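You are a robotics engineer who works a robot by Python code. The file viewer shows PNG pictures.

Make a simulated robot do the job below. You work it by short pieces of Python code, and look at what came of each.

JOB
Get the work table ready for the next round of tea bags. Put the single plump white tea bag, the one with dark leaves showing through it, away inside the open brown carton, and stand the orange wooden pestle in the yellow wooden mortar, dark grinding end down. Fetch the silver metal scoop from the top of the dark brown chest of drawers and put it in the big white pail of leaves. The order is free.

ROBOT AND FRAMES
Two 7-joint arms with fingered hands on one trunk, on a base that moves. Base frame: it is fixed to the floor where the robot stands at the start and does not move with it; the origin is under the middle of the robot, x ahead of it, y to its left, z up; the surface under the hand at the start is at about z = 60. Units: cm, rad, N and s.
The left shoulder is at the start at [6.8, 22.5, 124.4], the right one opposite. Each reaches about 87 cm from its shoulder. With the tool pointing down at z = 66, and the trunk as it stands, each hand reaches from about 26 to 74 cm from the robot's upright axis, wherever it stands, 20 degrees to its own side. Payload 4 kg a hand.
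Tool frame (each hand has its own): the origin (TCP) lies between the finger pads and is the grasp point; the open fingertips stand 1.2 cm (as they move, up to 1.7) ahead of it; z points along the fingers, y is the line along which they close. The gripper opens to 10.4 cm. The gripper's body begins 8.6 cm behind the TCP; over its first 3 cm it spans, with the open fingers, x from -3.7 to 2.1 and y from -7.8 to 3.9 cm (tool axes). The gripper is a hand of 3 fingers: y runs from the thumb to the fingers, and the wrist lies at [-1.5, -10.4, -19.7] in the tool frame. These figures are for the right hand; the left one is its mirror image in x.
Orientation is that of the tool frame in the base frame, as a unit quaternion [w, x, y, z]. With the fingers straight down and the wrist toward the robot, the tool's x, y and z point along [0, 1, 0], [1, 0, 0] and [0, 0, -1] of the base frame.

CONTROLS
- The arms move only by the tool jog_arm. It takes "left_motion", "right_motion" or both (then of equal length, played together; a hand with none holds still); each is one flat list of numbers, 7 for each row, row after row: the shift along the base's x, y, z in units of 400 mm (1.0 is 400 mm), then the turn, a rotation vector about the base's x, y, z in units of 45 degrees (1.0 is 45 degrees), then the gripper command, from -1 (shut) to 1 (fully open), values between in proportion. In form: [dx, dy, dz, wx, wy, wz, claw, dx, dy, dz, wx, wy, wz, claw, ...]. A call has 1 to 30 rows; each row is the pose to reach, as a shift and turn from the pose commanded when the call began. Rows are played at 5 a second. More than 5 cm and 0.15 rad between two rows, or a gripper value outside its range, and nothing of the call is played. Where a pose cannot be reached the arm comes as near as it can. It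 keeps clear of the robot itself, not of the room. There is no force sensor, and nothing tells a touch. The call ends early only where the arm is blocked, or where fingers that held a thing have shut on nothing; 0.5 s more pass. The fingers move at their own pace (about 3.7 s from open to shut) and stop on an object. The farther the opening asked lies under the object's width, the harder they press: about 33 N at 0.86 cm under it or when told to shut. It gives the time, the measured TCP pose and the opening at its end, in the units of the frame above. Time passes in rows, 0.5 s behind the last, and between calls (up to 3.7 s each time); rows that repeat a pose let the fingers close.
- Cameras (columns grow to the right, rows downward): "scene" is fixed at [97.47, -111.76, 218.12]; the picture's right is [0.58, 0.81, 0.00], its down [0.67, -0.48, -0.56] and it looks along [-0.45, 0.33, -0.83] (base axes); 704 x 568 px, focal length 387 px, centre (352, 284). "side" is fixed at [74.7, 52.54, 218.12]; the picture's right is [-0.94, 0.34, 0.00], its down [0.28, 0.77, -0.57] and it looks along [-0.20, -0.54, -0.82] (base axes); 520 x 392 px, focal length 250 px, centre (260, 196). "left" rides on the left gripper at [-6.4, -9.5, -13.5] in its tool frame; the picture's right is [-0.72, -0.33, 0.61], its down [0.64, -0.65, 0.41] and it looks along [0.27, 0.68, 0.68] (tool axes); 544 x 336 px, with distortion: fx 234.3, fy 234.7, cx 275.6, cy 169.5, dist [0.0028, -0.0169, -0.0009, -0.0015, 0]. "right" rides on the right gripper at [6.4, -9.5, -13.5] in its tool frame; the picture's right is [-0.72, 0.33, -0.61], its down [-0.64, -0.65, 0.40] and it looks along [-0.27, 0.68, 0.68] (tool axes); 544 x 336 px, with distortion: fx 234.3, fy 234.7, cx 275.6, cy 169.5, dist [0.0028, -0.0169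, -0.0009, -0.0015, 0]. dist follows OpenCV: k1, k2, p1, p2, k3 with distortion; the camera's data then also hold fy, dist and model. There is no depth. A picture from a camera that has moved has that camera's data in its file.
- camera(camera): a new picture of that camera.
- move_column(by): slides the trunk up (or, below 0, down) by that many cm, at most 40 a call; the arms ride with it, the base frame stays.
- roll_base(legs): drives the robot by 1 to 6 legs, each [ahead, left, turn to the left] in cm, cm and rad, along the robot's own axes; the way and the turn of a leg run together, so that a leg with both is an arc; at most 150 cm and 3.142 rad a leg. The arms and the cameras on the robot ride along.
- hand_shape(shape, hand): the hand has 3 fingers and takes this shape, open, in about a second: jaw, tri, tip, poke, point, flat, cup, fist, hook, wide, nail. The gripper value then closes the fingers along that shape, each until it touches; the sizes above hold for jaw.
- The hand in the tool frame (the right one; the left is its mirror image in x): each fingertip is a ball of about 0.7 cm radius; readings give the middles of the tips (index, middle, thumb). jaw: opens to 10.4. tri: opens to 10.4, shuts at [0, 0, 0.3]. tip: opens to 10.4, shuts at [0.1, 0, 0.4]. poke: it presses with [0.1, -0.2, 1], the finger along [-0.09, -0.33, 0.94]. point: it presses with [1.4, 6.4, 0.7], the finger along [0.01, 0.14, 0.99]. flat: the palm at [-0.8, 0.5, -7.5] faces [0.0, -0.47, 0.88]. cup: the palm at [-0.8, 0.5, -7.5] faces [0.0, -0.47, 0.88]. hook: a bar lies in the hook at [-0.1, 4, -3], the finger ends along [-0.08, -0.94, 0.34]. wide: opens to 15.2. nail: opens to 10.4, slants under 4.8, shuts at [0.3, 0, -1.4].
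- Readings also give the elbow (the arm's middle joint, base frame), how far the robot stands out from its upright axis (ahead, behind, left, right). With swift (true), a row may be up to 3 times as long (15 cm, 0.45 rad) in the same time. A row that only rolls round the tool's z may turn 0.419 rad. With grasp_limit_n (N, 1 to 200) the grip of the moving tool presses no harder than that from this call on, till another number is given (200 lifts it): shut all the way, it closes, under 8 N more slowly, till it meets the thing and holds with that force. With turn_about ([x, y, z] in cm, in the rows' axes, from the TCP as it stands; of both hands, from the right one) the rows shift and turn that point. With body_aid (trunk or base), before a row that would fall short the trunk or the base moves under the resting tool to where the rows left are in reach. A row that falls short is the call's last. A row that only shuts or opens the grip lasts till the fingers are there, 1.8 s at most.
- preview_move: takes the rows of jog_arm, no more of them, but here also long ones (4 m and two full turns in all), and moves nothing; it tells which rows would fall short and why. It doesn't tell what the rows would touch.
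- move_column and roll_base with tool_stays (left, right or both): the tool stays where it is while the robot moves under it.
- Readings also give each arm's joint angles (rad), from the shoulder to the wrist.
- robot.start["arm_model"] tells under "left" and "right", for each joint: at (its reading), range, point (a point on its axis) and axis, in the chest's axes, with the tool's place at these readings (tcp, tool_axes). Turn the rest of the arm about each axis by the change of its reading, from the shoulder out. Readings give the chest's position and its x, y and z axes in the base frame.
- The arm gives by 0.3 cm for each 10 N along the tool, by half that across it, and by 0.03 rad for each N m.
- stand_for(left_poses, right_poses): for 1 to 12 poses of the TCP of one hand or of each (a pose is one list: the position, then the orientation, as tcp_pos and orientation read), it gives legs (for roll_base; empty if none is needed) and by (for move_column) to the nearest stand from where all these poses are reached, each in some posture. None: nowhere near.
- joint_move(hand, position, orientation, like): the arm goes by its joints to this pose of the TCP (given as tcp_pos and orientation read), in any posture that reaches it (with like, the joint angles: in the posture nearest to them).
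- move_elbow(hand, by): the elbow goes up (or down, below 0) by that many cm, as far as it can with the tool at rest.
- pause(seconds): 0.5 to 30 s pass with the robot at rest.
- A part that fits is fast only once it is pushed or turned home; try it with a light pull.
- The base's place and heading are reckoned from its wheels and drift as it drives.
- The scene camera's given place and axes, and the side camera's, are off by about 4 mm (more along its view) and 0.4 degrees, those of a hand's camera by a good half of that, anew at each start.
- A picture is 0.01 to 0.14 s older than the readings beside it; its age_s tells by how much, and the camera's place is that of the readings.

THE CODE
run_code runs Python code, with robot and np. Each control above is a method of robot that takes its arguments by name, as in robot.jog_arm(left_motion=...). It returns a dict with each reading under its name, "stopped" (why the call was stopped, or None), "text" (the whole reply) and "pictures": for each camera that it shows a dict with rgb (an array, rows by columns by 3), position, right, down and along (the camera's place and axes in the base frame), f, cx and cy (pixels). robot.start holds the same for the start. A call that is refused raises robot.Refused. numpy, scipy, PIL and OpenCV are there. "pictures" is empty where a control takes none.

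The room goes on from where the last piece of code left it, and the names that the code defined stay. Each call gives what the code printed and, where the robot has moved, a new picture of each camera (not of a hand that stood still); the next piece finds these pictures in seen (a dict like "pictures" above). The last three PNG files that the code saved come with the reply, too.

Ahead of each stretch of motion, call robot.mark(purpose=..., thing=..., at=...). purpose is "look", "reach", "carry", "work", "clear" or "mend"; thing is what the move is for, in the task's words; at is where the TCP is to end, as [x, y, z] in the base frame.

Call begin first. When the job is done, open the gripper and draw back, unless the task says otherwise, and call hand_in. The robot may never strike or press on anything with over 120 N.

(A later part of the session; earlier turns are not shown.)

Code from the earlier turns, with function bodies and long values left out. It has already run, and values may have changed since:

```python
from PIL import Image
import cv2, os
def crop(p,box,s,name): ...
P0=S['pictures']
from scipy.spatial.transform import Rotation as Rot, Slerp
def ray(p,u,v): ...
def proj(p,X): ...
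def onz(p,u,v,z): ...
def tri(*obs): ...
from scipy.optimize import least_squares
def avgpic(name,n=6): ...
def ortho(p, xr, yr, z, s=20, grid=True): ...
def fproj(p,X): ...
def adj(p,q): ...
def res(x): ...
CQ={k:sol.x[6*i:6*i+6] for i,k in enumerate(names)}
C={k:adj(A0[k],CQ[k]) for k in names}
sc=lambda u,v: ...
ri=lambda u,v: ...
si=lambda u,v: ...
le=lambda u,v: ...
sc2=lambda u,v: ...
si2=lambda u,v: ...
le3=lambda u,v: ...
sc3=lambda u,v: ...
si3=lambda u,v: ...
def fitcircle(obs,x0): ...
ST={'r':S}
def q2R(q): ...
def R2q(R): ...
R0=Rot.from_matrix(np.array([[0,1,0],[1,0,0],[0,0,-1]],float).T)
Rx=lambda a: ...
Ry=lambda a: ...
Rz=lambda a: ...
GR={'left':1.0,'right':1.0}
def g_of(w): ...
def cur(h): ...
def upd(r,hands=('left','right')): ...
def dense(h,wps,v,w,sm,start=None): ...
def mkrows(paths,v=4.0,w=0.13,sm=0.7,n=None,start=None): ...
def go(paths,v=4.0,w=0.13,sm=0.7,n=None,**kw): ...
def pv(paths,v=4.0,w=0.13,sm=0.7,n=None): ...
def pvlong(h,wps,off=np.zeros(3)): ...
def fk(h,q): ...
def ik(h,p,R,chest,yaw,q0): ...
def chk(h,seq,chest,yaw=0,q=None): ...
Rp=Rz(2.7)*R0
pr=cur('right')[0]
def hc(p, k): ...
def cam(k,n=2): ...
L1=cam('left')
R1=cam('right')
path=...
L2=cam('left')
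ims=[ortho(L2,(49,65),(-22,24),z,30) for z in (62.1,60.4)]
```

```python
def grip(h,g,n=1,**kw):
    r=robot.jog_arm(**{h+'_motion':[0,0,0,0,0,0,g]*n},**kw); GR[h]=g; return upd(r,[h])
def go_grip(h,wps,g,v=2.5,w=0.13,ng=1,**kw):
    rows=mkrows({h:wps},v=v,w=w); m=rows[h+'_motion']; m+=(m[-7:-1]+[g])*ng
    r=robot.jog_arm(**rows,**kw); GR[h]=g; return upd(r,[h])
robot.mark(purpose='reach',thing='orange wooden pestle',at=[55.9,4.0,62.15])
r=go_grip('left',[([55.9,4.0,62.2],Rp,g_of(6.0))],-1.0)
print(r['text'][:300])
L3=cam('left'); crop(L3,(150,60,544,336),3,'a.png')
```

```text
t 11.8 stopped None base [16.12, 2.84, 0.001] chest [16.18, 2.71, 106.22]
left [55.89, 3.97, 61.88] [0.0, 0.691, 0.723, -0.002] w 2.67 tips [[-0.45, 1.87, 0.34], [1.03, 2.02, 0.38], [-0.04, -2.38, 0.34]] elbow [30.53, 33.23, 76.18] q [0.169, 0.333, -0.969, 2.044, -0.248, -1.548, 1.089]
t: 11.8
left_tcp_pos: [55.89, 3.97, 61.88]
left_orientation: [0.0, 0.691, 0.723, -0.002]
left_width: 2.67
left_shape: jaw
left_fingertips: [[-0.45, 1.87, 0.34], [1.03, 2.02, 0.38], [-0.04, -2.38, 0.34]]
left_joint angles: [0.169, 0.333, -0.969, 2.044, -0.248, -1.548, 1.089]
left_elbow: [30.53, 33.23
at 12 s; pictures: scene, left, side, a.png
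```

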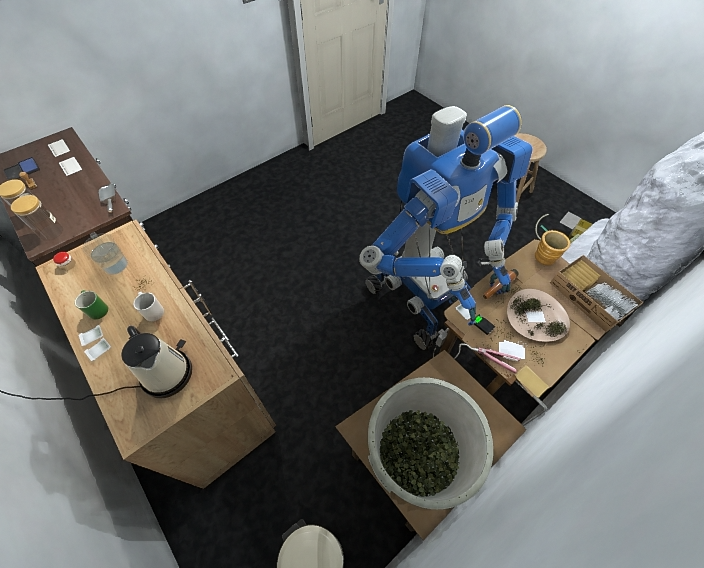

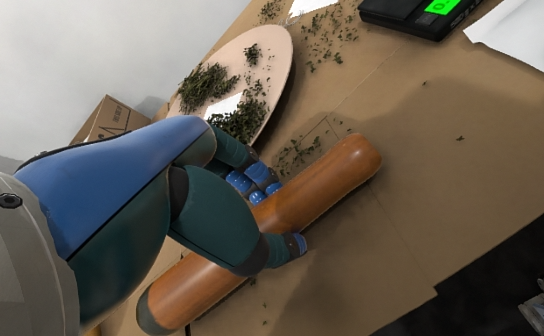

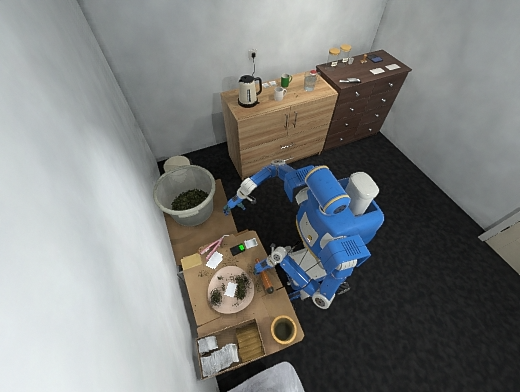

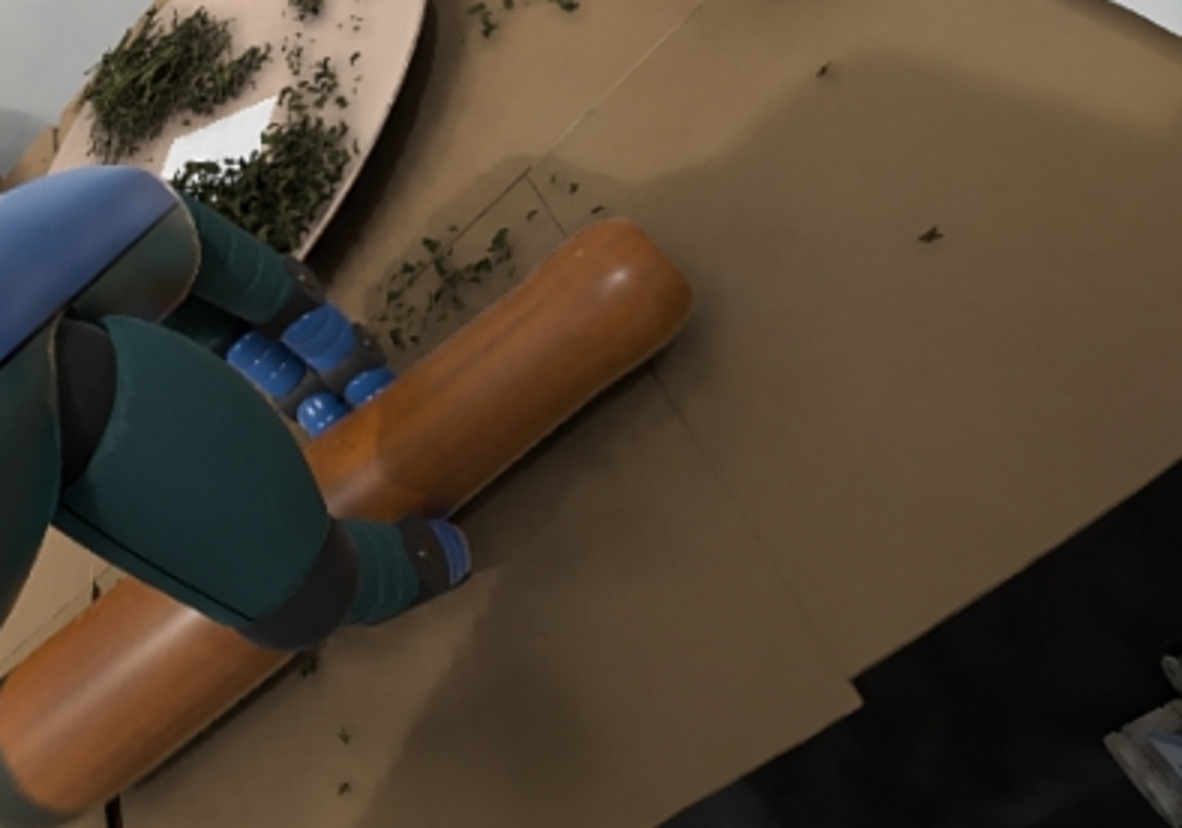

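```python
PS=np.array([2.3,4,6,10,15,20,22.2]); PR=np.array([2.25,2.3,2.28,2.1,1.75,1.5,1.55])
ss=np.linspace(2.3,22.2,80); rr=np.interp(ss,PS,PR)
def pestle_res(tip,d,obs):
    Cs=tip+ss[:,None]*d; out=[]
    for p,u,v in obs:
        o,e=ray(p,u,v); out.append(np.min(np.linalg.norm(np.cross(Cs-o,e),axis=1)-rr))
    return np.array(out)
def fit_pestle(obs,tip0,d0):
    def r(x):
        d=x[3:]/np.linalg.norm(x[3:]); return np.concatenate([pestle_res(x[:3],d,obs),[np.linalg.norm(x[3:])-1],.02*(x[:3]-tip0)])
    s=least_squares(r,np.concatenate([tip0,d0])); return s.x[:3],s.x[3:]/np.linalg.norm(s.x[3:]),s.fun
l3=lambda u,v:(L3,150+u/3,60+v/3)
pts=[(610,217),(692,300),(560,247),(480,312),(400,374),(310,443),(120,585),(30,655),(0,683),(650,360),(550,432),(455,512),(280,665),(140,775),(60,822)]
tip,d,f=fit_pestle([l3(*q) for q in pts],np.array([55.2,19.9,62.6]),np.array([.05,-1,-.03]))
print(tip,d,f)
p,R=cur('left'); print('tool',R.inv().apply(tip-p),R.inv().apply(d),R.inv().apply(tip+16*d-p))
Sc=cam('scene'); crop(Sc,(460,225,560,315),8,'a.png')
Rm=Rz(25)*Rx(-90)*R0
path={'left':[([56.2,4.3,69],Rx(-5)*Rp,-1),([58,14,84],Rz(8)*Rx(-50)*R0,-1),([57.5,30,93],Rz(18)*Rx(-82)*R0,-1),([56.7,40.4,93],Rm,-1)]}
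pv(path,v=3.5,w=.12)
```

```text
[55.03 19.65 62.43] [ 0.04 -1.   -0.  ] [ 0.05 -0.02 -0.04  0.03 -0.   -0.03 -0.08  0.02  0.03  0.04 -0.02 -0.02  0.01 -0.02 -0.    0.   -0.   -0.01 -0.  ]
tool [15.7  -0.16 -0.6 ] [-1.   -0.01  0.  ] [-0.3  -0.25 -0.54]
{'left_motion': 19}
left hand would fall short: row 9, 10, 11 (row 9: the arm would meet the robot's body; short by 2.7 cm and 0.122 rad; another posture of the arm reaches the last pose; with body_aid the robot looks for a place from which the rows are in reach)
left fingertips at the last pose, as now bent (base frame): [[58.6, 41.0, 94.0], [58.9, 41.1, 92.1], [54.8, 39.3, 93.3]]
at 16 s; pictures: scene, side, a.png
```

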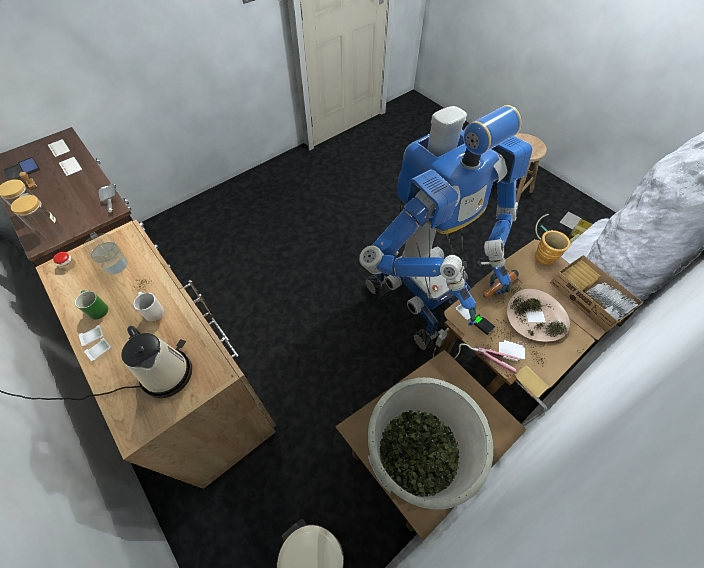

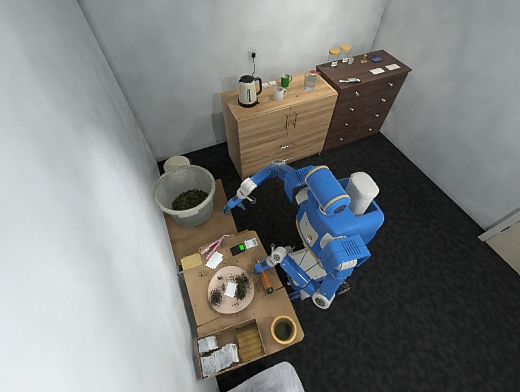

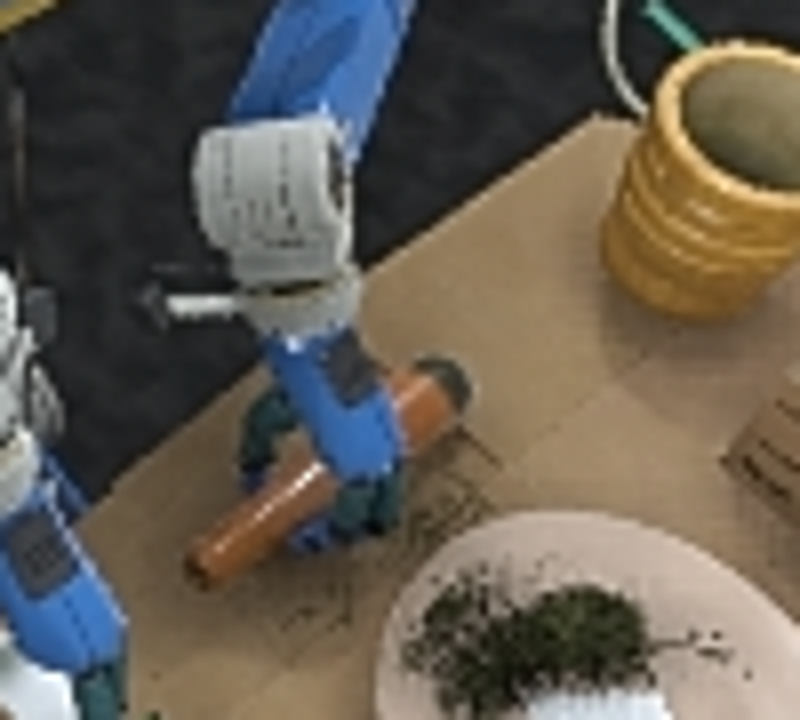

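```python
Rm=Rz(15)*Rx(-90)*R0
path={'left':[([56.5,4.3,69],Rx(-4)*Rp,-1),([63,15,83],Rx(-48)*R0,-1),([61,31,93],Rz(6)*Rx(-80)*R0,-1),([56.9,39.9,93],Rm,-1)]}
pv(path,v=3.5,w=.12)
def trace(path,h,pt,**kw):
    p,R=cur(h); X=np.array(mkrows(path,**kw)[h+'_motion']).reshape(-1,7)
    for x in X:
        RR=Rot.from_rotvec(x[3:6]*np.pi/4)*R; pp=p+x[:3]*40
        print(pp,*[pp+RR.apply(a) for a in pt])
trace(path,'left',[[15.7,-.16,-.6],[1.5,-10.4,-19.7]],v=3.5,w=.12)
```

```text
{'left_motion': 19}
every row is in reach
left fingertips at the last pose, as now bent (base frame): [[58.8, 40.2, 94.2], [59.0, 40.2, 92.2], [54.7, 39.1, 93.3]]
[56.    4.03 63.13] [55.12 19.71 63.5 ] [45.59  5.35 82.83]
[56.23  4.18 65.59] [55.35 19.87 65.56] [45.8   6.   85.25]
[56.7   4.72 68.64] [55.84 20.39 67.76] [46.24  7.6  88.15]
[57.5   5.96 71.08] [56.71 21.47 68.73] [47.   10.7  90.21]
[58.46  7.53 73.23] [57.78 22.69 69.14] [47.94 14.48 91.66]
[59.45  9.15 75.34] [58.88 23.73 69.52] [48.92 18.25 92.81]
[60.43 10.76 77.46] [59.97 24.58 69.99] [49.91 21.89 93.71]
[61.4  12.38 79.57] [61.06 25.25 70.55] [50.92 25.38 94.39]
[62.29 14.09 81.66] [62.04 25.84 71.23] [51.82 28.75 94.86]
[62.68 16.26 83.63] [62.43 26.8  71.98] [52.09 32.21 95.11]
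[62.5  18.95 85.46] [62.17 28.25 72.8 ] [51.6  35.82 95.21]
[62.15 21.8  87.25] [61.73 29.78 73.72] [50.9  39.36 95.23]
[61.79 24.66 89.04] [61.31 31.25 74.78] [50.18 42.71 95.18]
[61.42 27.52 90.8 ] [60.91 32.66 75.96] [49.44 45.87 95.07]
[60.87 30.41 92.26] [60.36 34.15 77.01] [48.42 48.78 94.76]
[59.84 33.41 92.91] [59.34 35.99 77.42] [46.62 51.38 93.93]
[58.47 36.48 93.  ] [58.04 38.08 77.37] [44.33 53.75 92.79]
[57.43 38.76 93.  ] [57.07 39.65 77.32] [42.6  55.42 91.93]
[56.9 39.9 93. ] [56.59 40.44 77.3 ] [41.76 56.24 91.5 ]
at 20 s; pictures: scene, side
```

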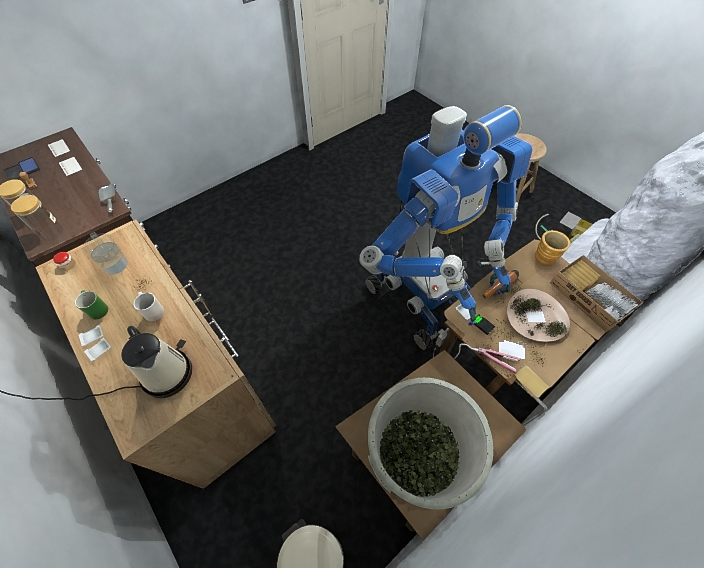

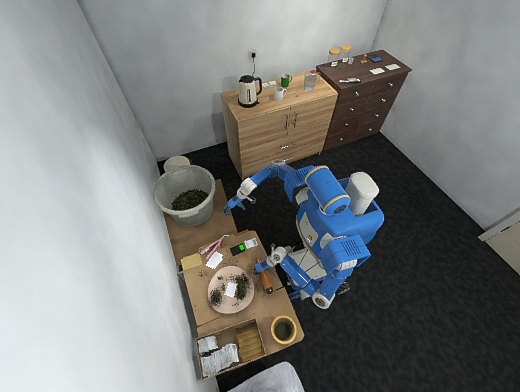

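```python
path={'left':[([56.5,4.3,69],Rx(-4)*Rp,-1),([63.5,14,84],Rx(-48)*R0,-1),([61.5,29.5,94],Rz(6)*Rx(-80)*R0,-1),([57.0,39.9,92.5],Rm,-1)]}
t=robot.preview_move(**mkrows(path,v=3.5,w=.12))['text']; print(t)
if t.startswith('every row'):
    robot.mark(purpose='carry',thing='orange wooden pestle',at=[57.0,39.9,79.5])
    go(path,v=3.5,w=.12)
    L4=cam('left');Sc=cam('scene');Si=cam('side')
    crop(L4,(0,0,544,336),2,'a.png');crop(Sc,(500,165,620,285),8,'b.png');crop(Si,(240,290,360,380),8,'c.png')
```

```text
every row is in reach
left fingertips at the last pose, as now bent (base frame): [[57.8, 40.3, 93.1], [57.3, 40.4, 91.7], [56.9, 40.4, 93.3]]
t 26.4 stopped None base [16.12, 2.84, 0.001] chest [16.18, 2.9, 106.36]
left [57.19, 39.88, 92.77] [0.561, 0.428, 0.562, -0.431] w 0.21 tips [[-0.72, 0.53, 0.46], [1.14, 0.3, 0.47], [0.27, -1.19, 0.09]] elbow [17.18, 39.93, 78.22] q [-0.243, 0.417, 0.754, 2.011, 1.918, -1.237, 0.531]
at 26 s; pictures: scene, left, side, a.png, b.png, c.png
```

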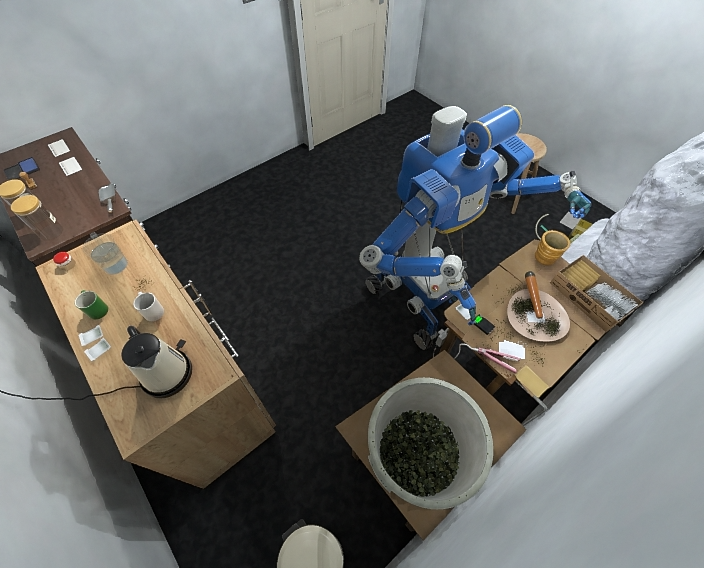

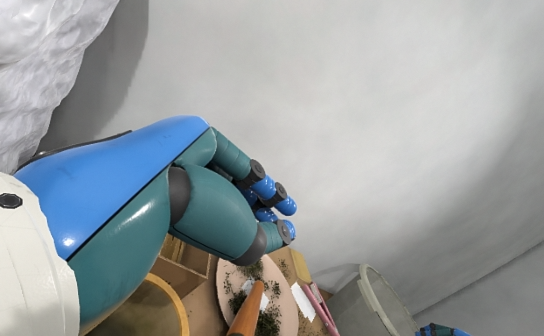

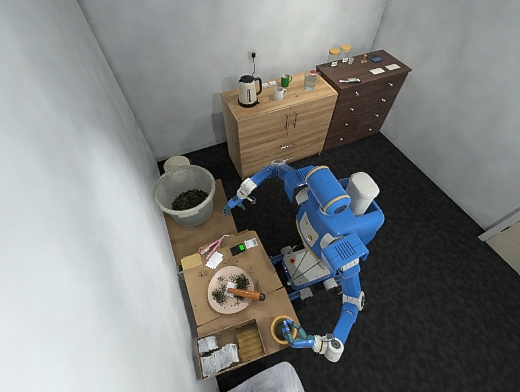

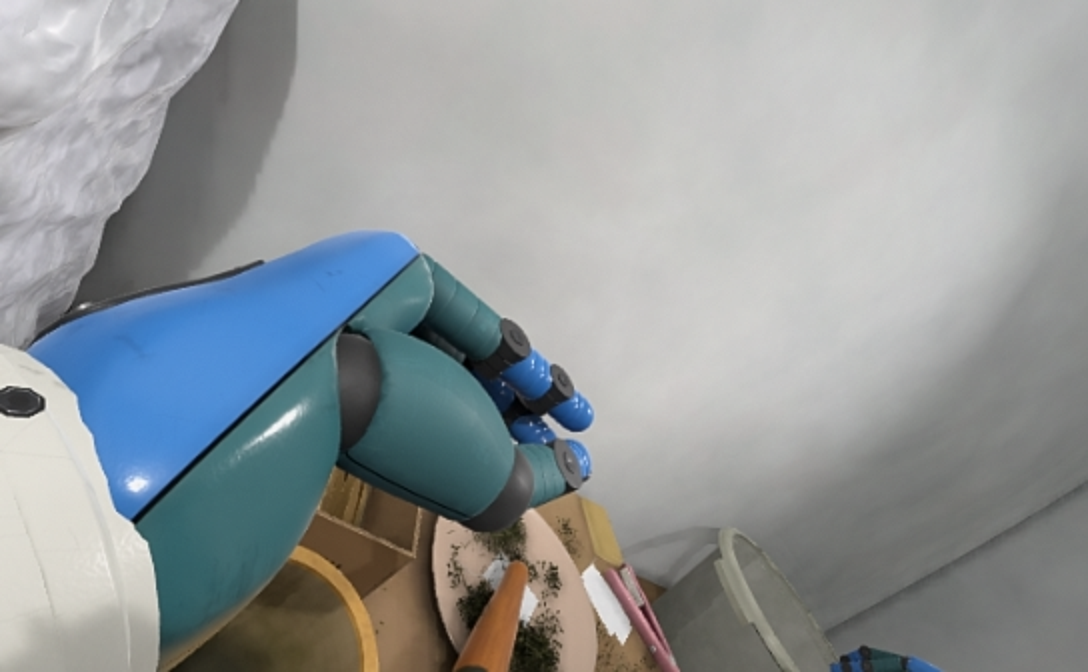

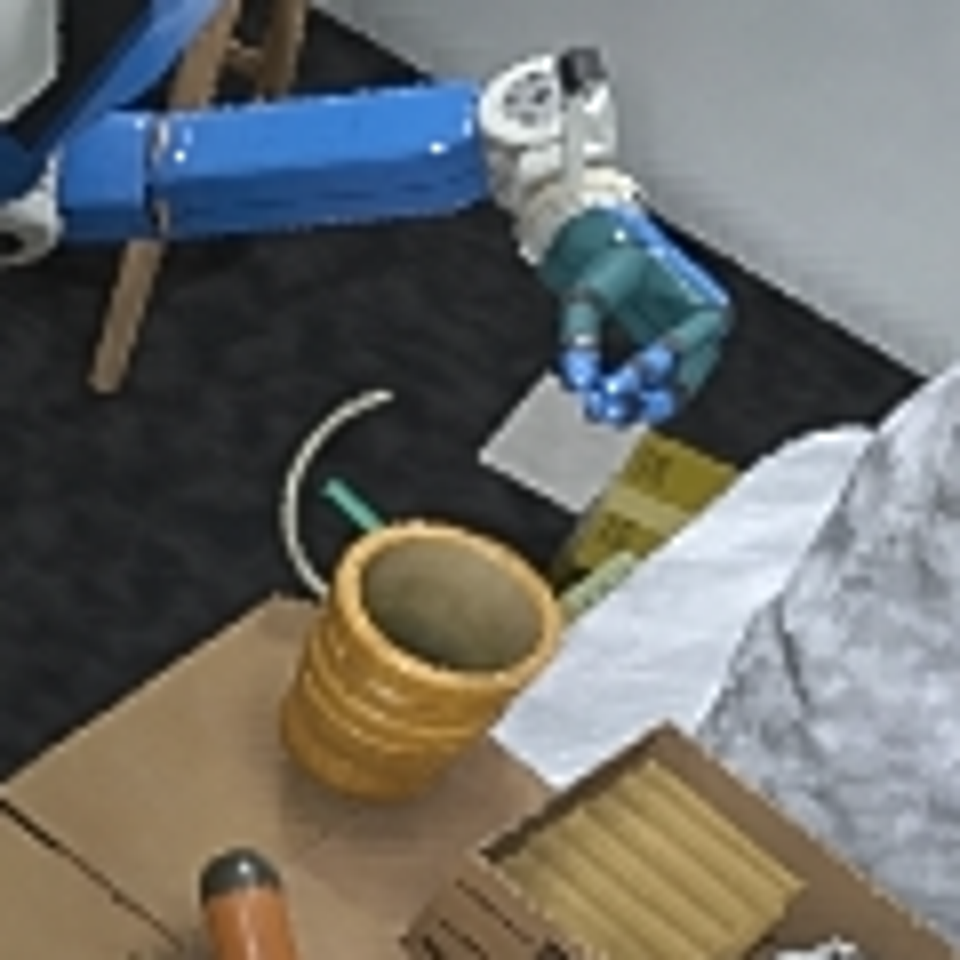

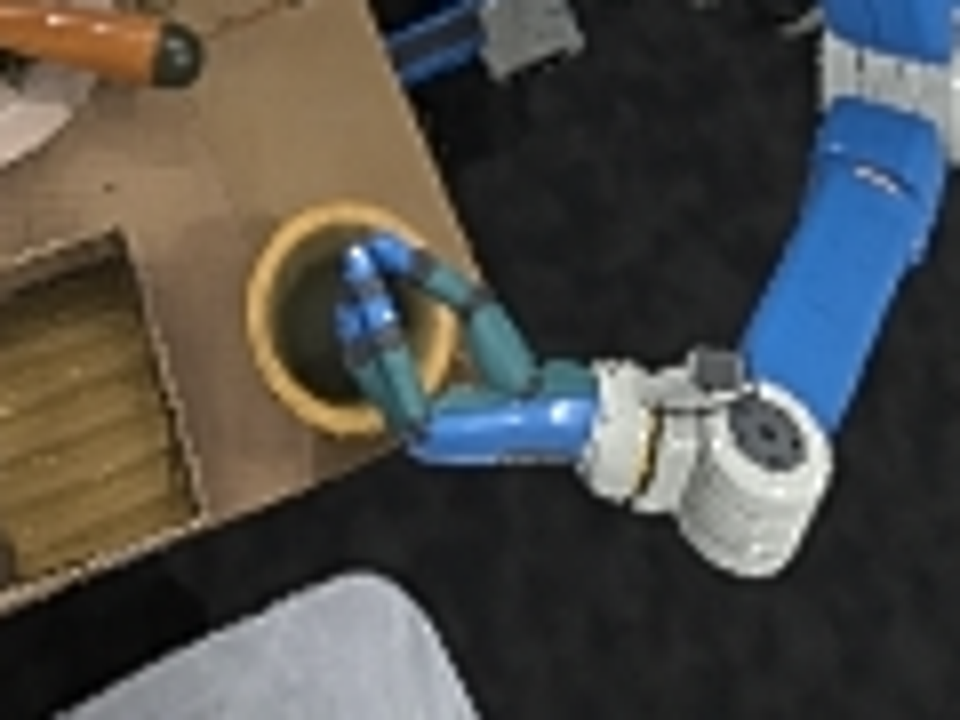

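```python
R4=cam('right');Sc=cam('scene');Si=cam('side');L4=cam('left')
crop(Sc,(470,240,600,360),9,'a.png');crop(Si,(195,250,295,330),11,'b.png')
ims=[ortho(p,(45,100),(-25,50),62,11) for p in [Sc,Si,C['scene'],C['side']]]
Image.fromarray(np.vstack([np.hstack(ims[:2]),np.hstack(ims[2:])])).save('c.png')
print(ST['r']['text'])
```

```text
t: 26.4
left_tcp_pos: [57.19, 39.88, 92.77]
left_orientation: [0.561, 0.428, 0.562, -0.431]
left_width: 0.21
left_shape: jaw
left_fingertips: [[-0.72, 0.53, 0.46], [1.14, 0.3, 0.47], [0.27, -1.19, 0.09]]
left_joint angles: [-0.243, 0.417, 0.754, 2.011, 1.918, -1.237, 0.531]
left_elbow: [17.18, 39.93, 78.22]
right_tcp_pos: [60.75, -30.68, 82.59]
right_orientation: [-0.001, 0.707, 0.707, -0.001]
right_width: 10.35
right_shape: jaw
right_fingertips: [[0.58, 5.78, 0.27], [-1.16, 5.93, 0.42], [-0.03, -5.95, 0.19]]
right_joint angles: [-0.065, 1.07, 0.134, 2.347, 0.866, -1.426, 0.595]
right_elbow: [24.3, -47.82, 91.27]
left joints allow a turn about the tool's z of: [2.269, -2.967]
trunk travel left (down, up): [-47.9, 46.1]
robot x, y, heading: [16.12, 2.84, 0.001]
stands out: [52.3, 33.9, 59.6, 58.9]
chest position: [16.18, 2.9, 106.36]
chest axes: [[1.0, -0.0006, -0.0011], [0.0006, 1.0, 0.0001], [0.0011, -0.0001, 1.0]]
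at 26 s; pictures: a.png, b.png, c.png
```

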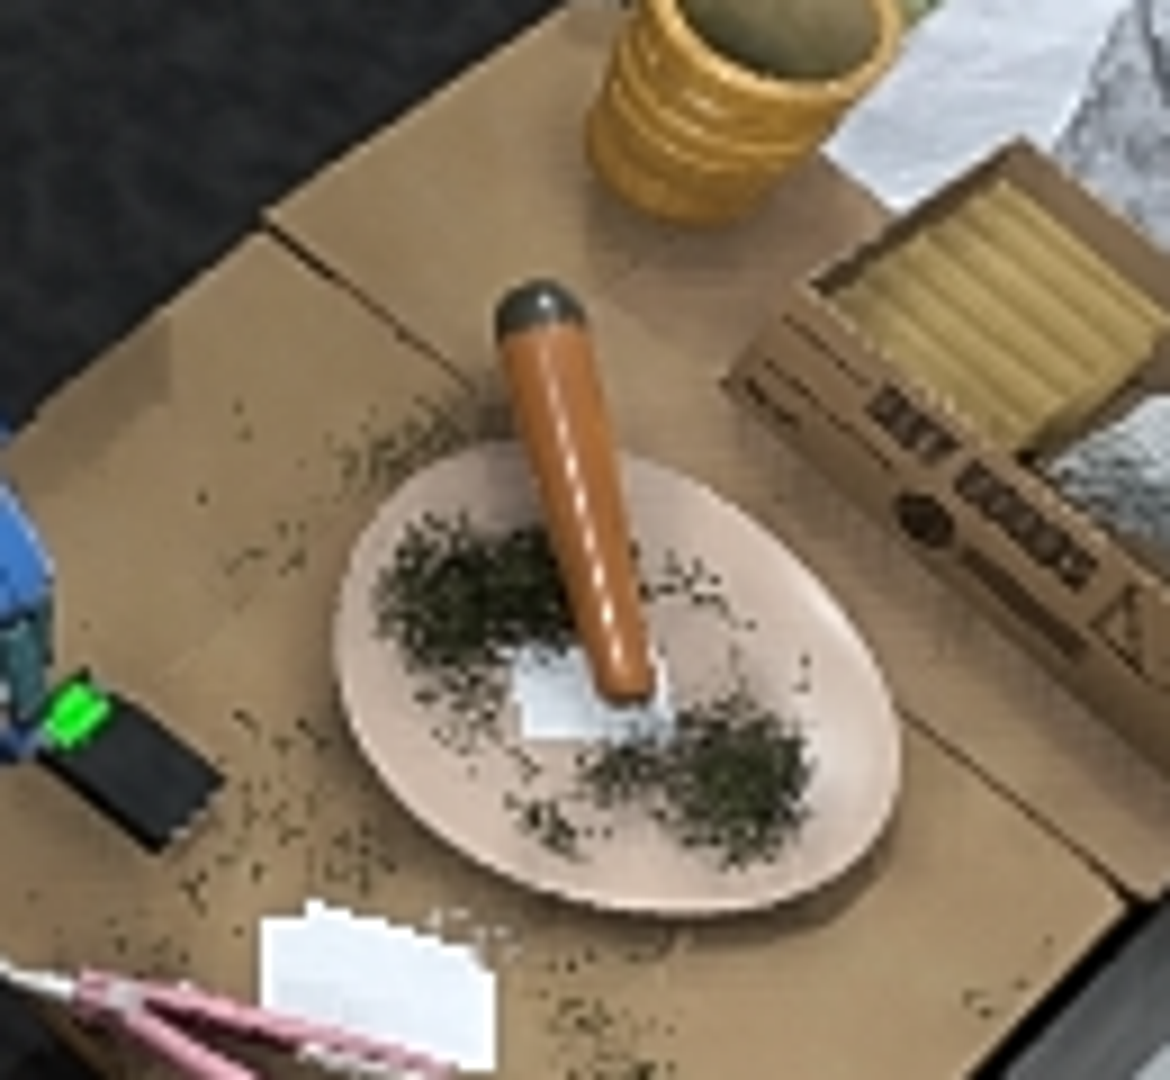

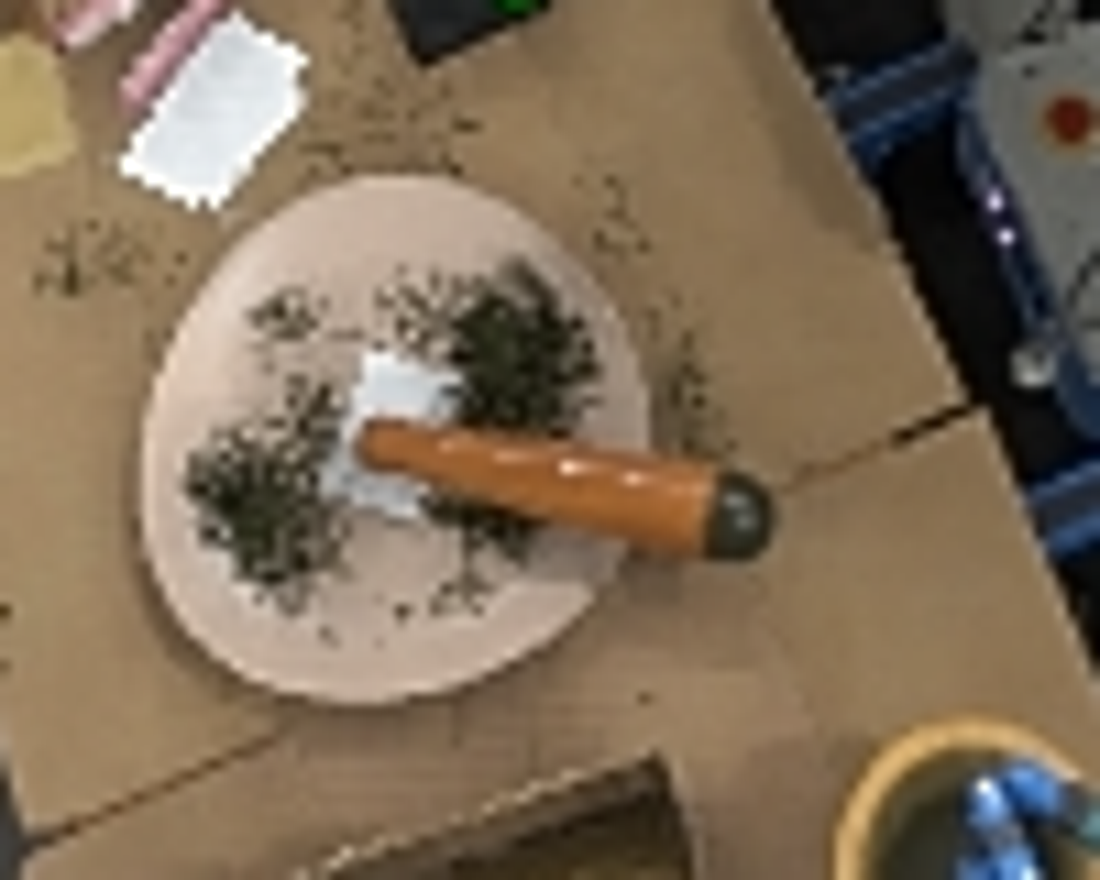

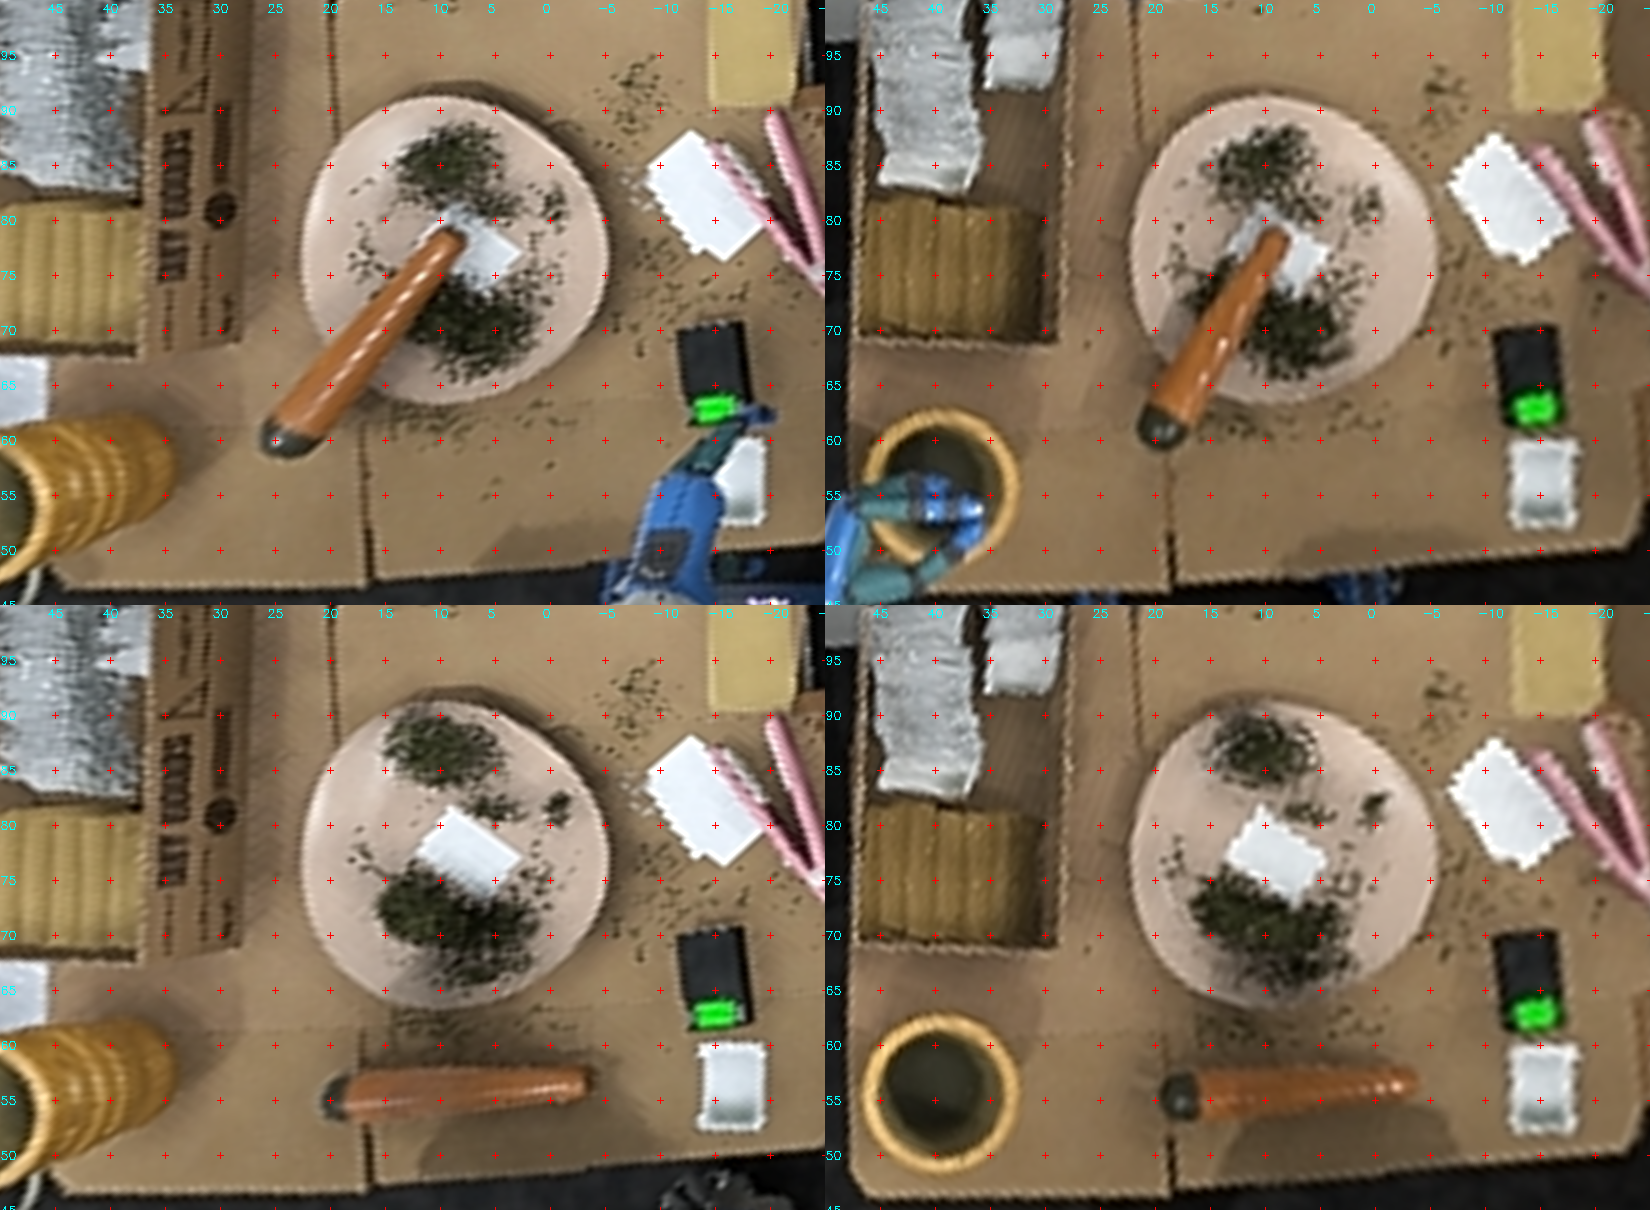

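```python
# refine radii and the first pose from all earlier hand pictures
def edge_pts(p,tip,d,rng=(4.5,21),n=14,half=.9,mask=None):
    # sub-pixel orange/non-orange edges along both flanks
    out=[]; im=p['rgb'].astype(np.float32); o=p['position']
    f=(im[...,0]-im[...,1])/(im[...,0]+im[...,1]+10)
    for s in np.linspace(*rng,n):
        c=tip+s*d; nrm=np.cross(d,c-o); nrm/=np.linalg.norm(nrm); r0=np.interp(s,PS,PR)
        for sg in(1,-1):
            t=np.linspace(r0-half,r0+half,61); uv=fproj(p,c+sg*t[:,None]*nrm)
            if (uv.min()<1) or uv[:,0].max()>im.shape[1]-1 or uv[:,1].max()>im.shape[0]-1: continue
            val=cv2.remap(f,(uv[:,:1]-.5).astype(np.float32),(uv[:,1:]-.5).astype(np.float32),cv2.INTER_LINEAR)[:,0]
            a,b=val[:12].mean(),val[-12:].mean()
            if a<.2 or a-b<.07 or b<-.05: continue
            th=(min(a,.26)+b)/2; k=np.where(val>th)[0].max()
            if k<58: out.append((p,*((uv[k]+uv[k+1])/2)))
    return out
tip0=np.array([55.1,19.8,62.7]); d0=np.array([.048,-1,-.035]); d0/=np.linalg.norm(d0)
obs=sum([edge_pts(p,tip0,d0,n=24) for p in (L1,R1,L2)],[]); print(len(obs))
PR0=PR.copy()
def r(x):
    global rr
    rr=np.interp(ss,PS,x[4:]); d=np.array([x[2],-1,x[3]]); d/=np.linalg.norm(d)
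    return np.concatenate([pestle_res(np.array([x[0],19.8,x[1]]),d,obs),.1*(x[4:]-PR0)])
s=least_squares(r,np.concatenate([[55.1,62.7,.048,-.035],PR0]),loss='soft_l1',f_scale=.05); print(np.round(s.x,3).tolist(),np.std(s.fun))
rr=np.interp(ss,PS,PR)
a=tri((Sc,470+541/9,240+324/9),(Si,195+730/11,250+516/11)); b=tri((Sc,470+625/9,240+676/9),(Si,195+382/11,250+443/11),(L4,515/2,574/2)); print(a,b)
d1=(b[0]-a[0]);print(np.linalg.norm(d1));d1/=np.linalg.norm(d1); tip1=a[0]-2.3*d1; print(tip1,d1,tip1+15*d1)
```

```text
54
[55.062, 62.606, 0.069, -0.048, 2.25, 2.278, 2.178, 2.096, 1.725, 1.496, 1.558] 0.0401626996297854
(array([61.66, 20.04, 65.98]), array([0.03, 0.03])) (array([77.92,  9.42, 62.14]), array([0.15, 0.25, 0.29]))
19.79288700619595
[59.77 21.27 66.42] [ 0.82 -0.54 -0.19] [72.09 13.22 63.51]
at 26 s; pictures: none, as the robot has not moved
```

```python
def frame_from_axis(d):
    x=-d/np.linalg.norm(d); z=np.array([0,0,-1.]); z=z-(z@x)*x; z/=np.linalg.norm(z); return Rot.from_matrix(np.stack([x,np.cross(z,x),z],1))
sg=np.linspace(0,23.6,200); rg=np.where(sg<2.3,np.sqrt(np.maximum(0,2.25**2-(2.3-sg)**2)),np.interp(sg,PS,PR)); print('com',(sg*rg**2).sum()/(rg**2).sum())
Rg=frame_from_axis(d1); zg=Rg.apply([0,0,1]); Pg=tip1+np.array([-.2,0,0])+12*d1-.35*zg
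print(Pg,Rg.as_matrix())
path={'left':[([66,24,84],Rz(35)*Rx(-35)*R0,g_of(7)),(Pg-9*zg,Rg,g_of(7)),(Pg-6*zg,Rg,g_of(7))]}
pv(path)
Rm=Rz(30)*Rx(-75)*R0
pvlong('left',path['left']+[(Pg,Rg),(Pg+[0,0,7],Rg),([66,24,84],Rz(40)*Rx(-35)*R0),([58,38,88],Rm),([58,38,76],Rm)])
chk('left',path['left']+[(Pg,Rg),(Pg+[0,0,7],Rg),([66,24,84],Rz(40)*Rx(-35)*R0),([58,38,88],Rm),([58,38,76],Rm)],[16.18,2.9,106.3])
```

```text
com 10.304255947239849
[69.49 14.8  64.44] [[-0.82  0.55 -0.16]
 [ 0.54  0.84  0.11]
 [ 0.19 -0.   -0.98]]
{'left_motion': 18}
every row is in reach
left fingertips at the last pose, as now bent (base frame): [[71.1, 14.5, 69.6], [69.6, 15.3, 70.1], [69.5, 13.5, 70.1]]
left hand would fall short: row 7 (row 7: joint 4, 7 at its end (1 is at the shoulder); short by 9.5 cm and 0.419 rad; another posture of the arm reaches the last pose; with body_aid the robot looks for a place from which the rows are in reach)
left fingertips at the last pose, as now bent (base frame): [[58.7, 37.9, 76.5], [58.2, 38.3, 74.8], [56.9, 37.5, 75.7]]
[66 24 84] err 0.00 [ 0.08  0.35  0.01  2.42  0.27 -1.61  1.11] elbow [28.79 36.37 76.77] wrist [50.25 28.3  99.29]
[70.95 13.84 73.27] err 0.00 [ 0.52 -0.25 -0.2   1.54 -0.84 -1.99  0.98] elbow [39.92 15.45 80.53] wrist [67.21  3.82 92.91]
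[70.46 14.16 70.33] err 0.00 [ 0.46 -0.24 -0.21  1.52 -0.83 -1.93  1.02] elbow [38.6  15.79 79.66] wrist [66.72  4.13 89.97]
[69.49 14.8  64.44] err 0.00 [ 0.37 -0.23 -0.22  1.45 -0.81 -1.81  1.11] elbow [36.36 16.46 78.35] wrist [65.75  4.77 84.08]
[69.49 14.8  71.44] err 0.00 [ 0.44 -0.23 -0.22  1.59 -0.84 -1.96  0.98] elbow [38.07 16.08 79.29] wrist [65.75  4.77 91.08]
[66 24 84] err 0.00 [ 0.12 -0.15  0.15  2.44 -0.07 -1.67  0.69] elbow [29.53 20.71 75.25] wrist [49.94 26.9  99.3 ]
[58 38 88] err 0.00 [ 0.04 -0.06  1.02  2.26  1.25 -1.6   0.51] elbow [25.77 26.09 74.4 ] wrist [39.24 49.62 91.66]
[58 38 76] err 0.00 [-0.04 -0.18  1.02  2.    1.27 -1.5   0.12] elbow [23.45 22.12 74.44] wrist [39.24 49.62 79.66]
at 26 s; pictures: scene, side
```

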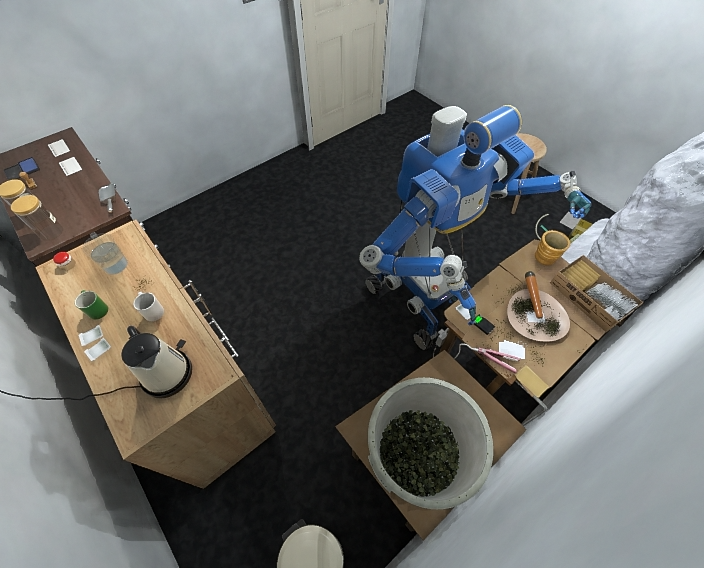

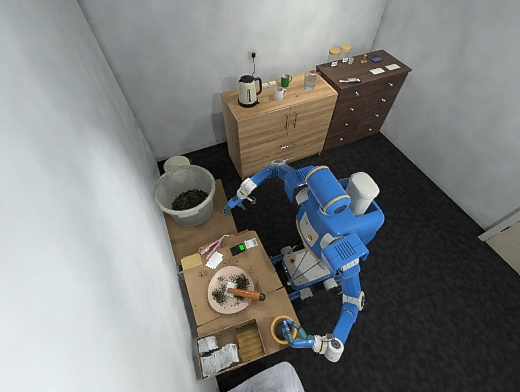

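```python
def go_ok(paths,v=4.0,w=0.13,sm=0.7,n=None,**kw):
    t=robot.preview_move(**mkrows(paths,v,w,sm,n))['text']
    if not t.startswith('every row'): raise RuntimeError(t)
    return go(paths,v,w,sm,n,**kw)
robot.mark(purpose='mend',thing='orange wooden pestle',at=[float(a) for a in Pg])
path={'left':[([68,24,83],Rz(28)*Rx(-35)*R0,g_of(7)),(Pg-9*zg,Rg,g_of(7)),(Pg-5.5*zg,Rg,g_of(7))]}
go_ok(path)
L5=cam('left')
obs=edge_pts(L5,tip1,d1,n=24); print(len(obs))
def draw_pestle(p,tip,d,name,obs=(),s=3,box=(120,0,544,336),extra=()):
    im=cv2.resize(p['rgb'],None,fx=s,fy=s,interpolation=cv2.INTER_CUBIC); o=p['position']
    for a,b in zip(ss[::3],rr[::3]):
        c=tip+a*d; n=np.cross(d,c-o); n/=np.linalg.norm(n)
        for uv in fproj(p,[c+b*n,c-b*n]): cv2.circle(im,tuple((uv*s).astype(int).tolist()),2,(0,255,0),-1)
    for a,b in((2.3,2.25),(22.1,1.55)):
        c=tip+a*d; e=(c-o)/np.linalg.norm(c-o); n=np.cross(d,e); n/=np.linalg.norm(n); m=np.cross(e,n)
        for uv in fproj(p,[c+b*(n*np.cos(t)+m*np.sin(t)) for t in np.linspace(0,6.28,30)]): cv2.circle(im,tuple((uv*s).astype(int).tolist()),1,(0,255,0),-1)
    for q,u,v in obs:
        if q is p: cv2.circle(im,(int(u*s),int(v*s)),2,(255,0,0),-1)
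    for X in extra:
        uv=fproj(p,X)[0]; cv2.circle(im,tuple((uv*s).astype(int).tolist()),int(.7*p['f']/((X-o)@p['along'])*s),(255,255,0),1)
    Image.fromarray(im).crop([b*s for b in box]).save(name)
def tips(h):
    p,R=cur(h); return p+R.apply(ST['r'][h+'_fingertips'])
draw_pestle(L5,tip1,d1,'a.png',obs,extra=tips('left'))
crop(L4,(200,260,300,336),10,'b.png')
```

```text
t 31.2 stopped None base [16.12, 2.84, 0.001] chest [16.23, 2.65, 106.34]
left [70.47, 14.4, 69.8] [-0.094, 0.287, 0.953, 0.028] w 6.73 tips [[-0.64, 4.22, 0.39], [1.03, 4.21, 0.42], [0.0, -4.18, 0.33]] elbow [53.6, 33.5, 95.27] q [1.093, 0.525, -1.3, 1.56, 0.771, -1.946, 2.11]
36
at 31 s; pictures: scene, left, side, a.png, b.png
```

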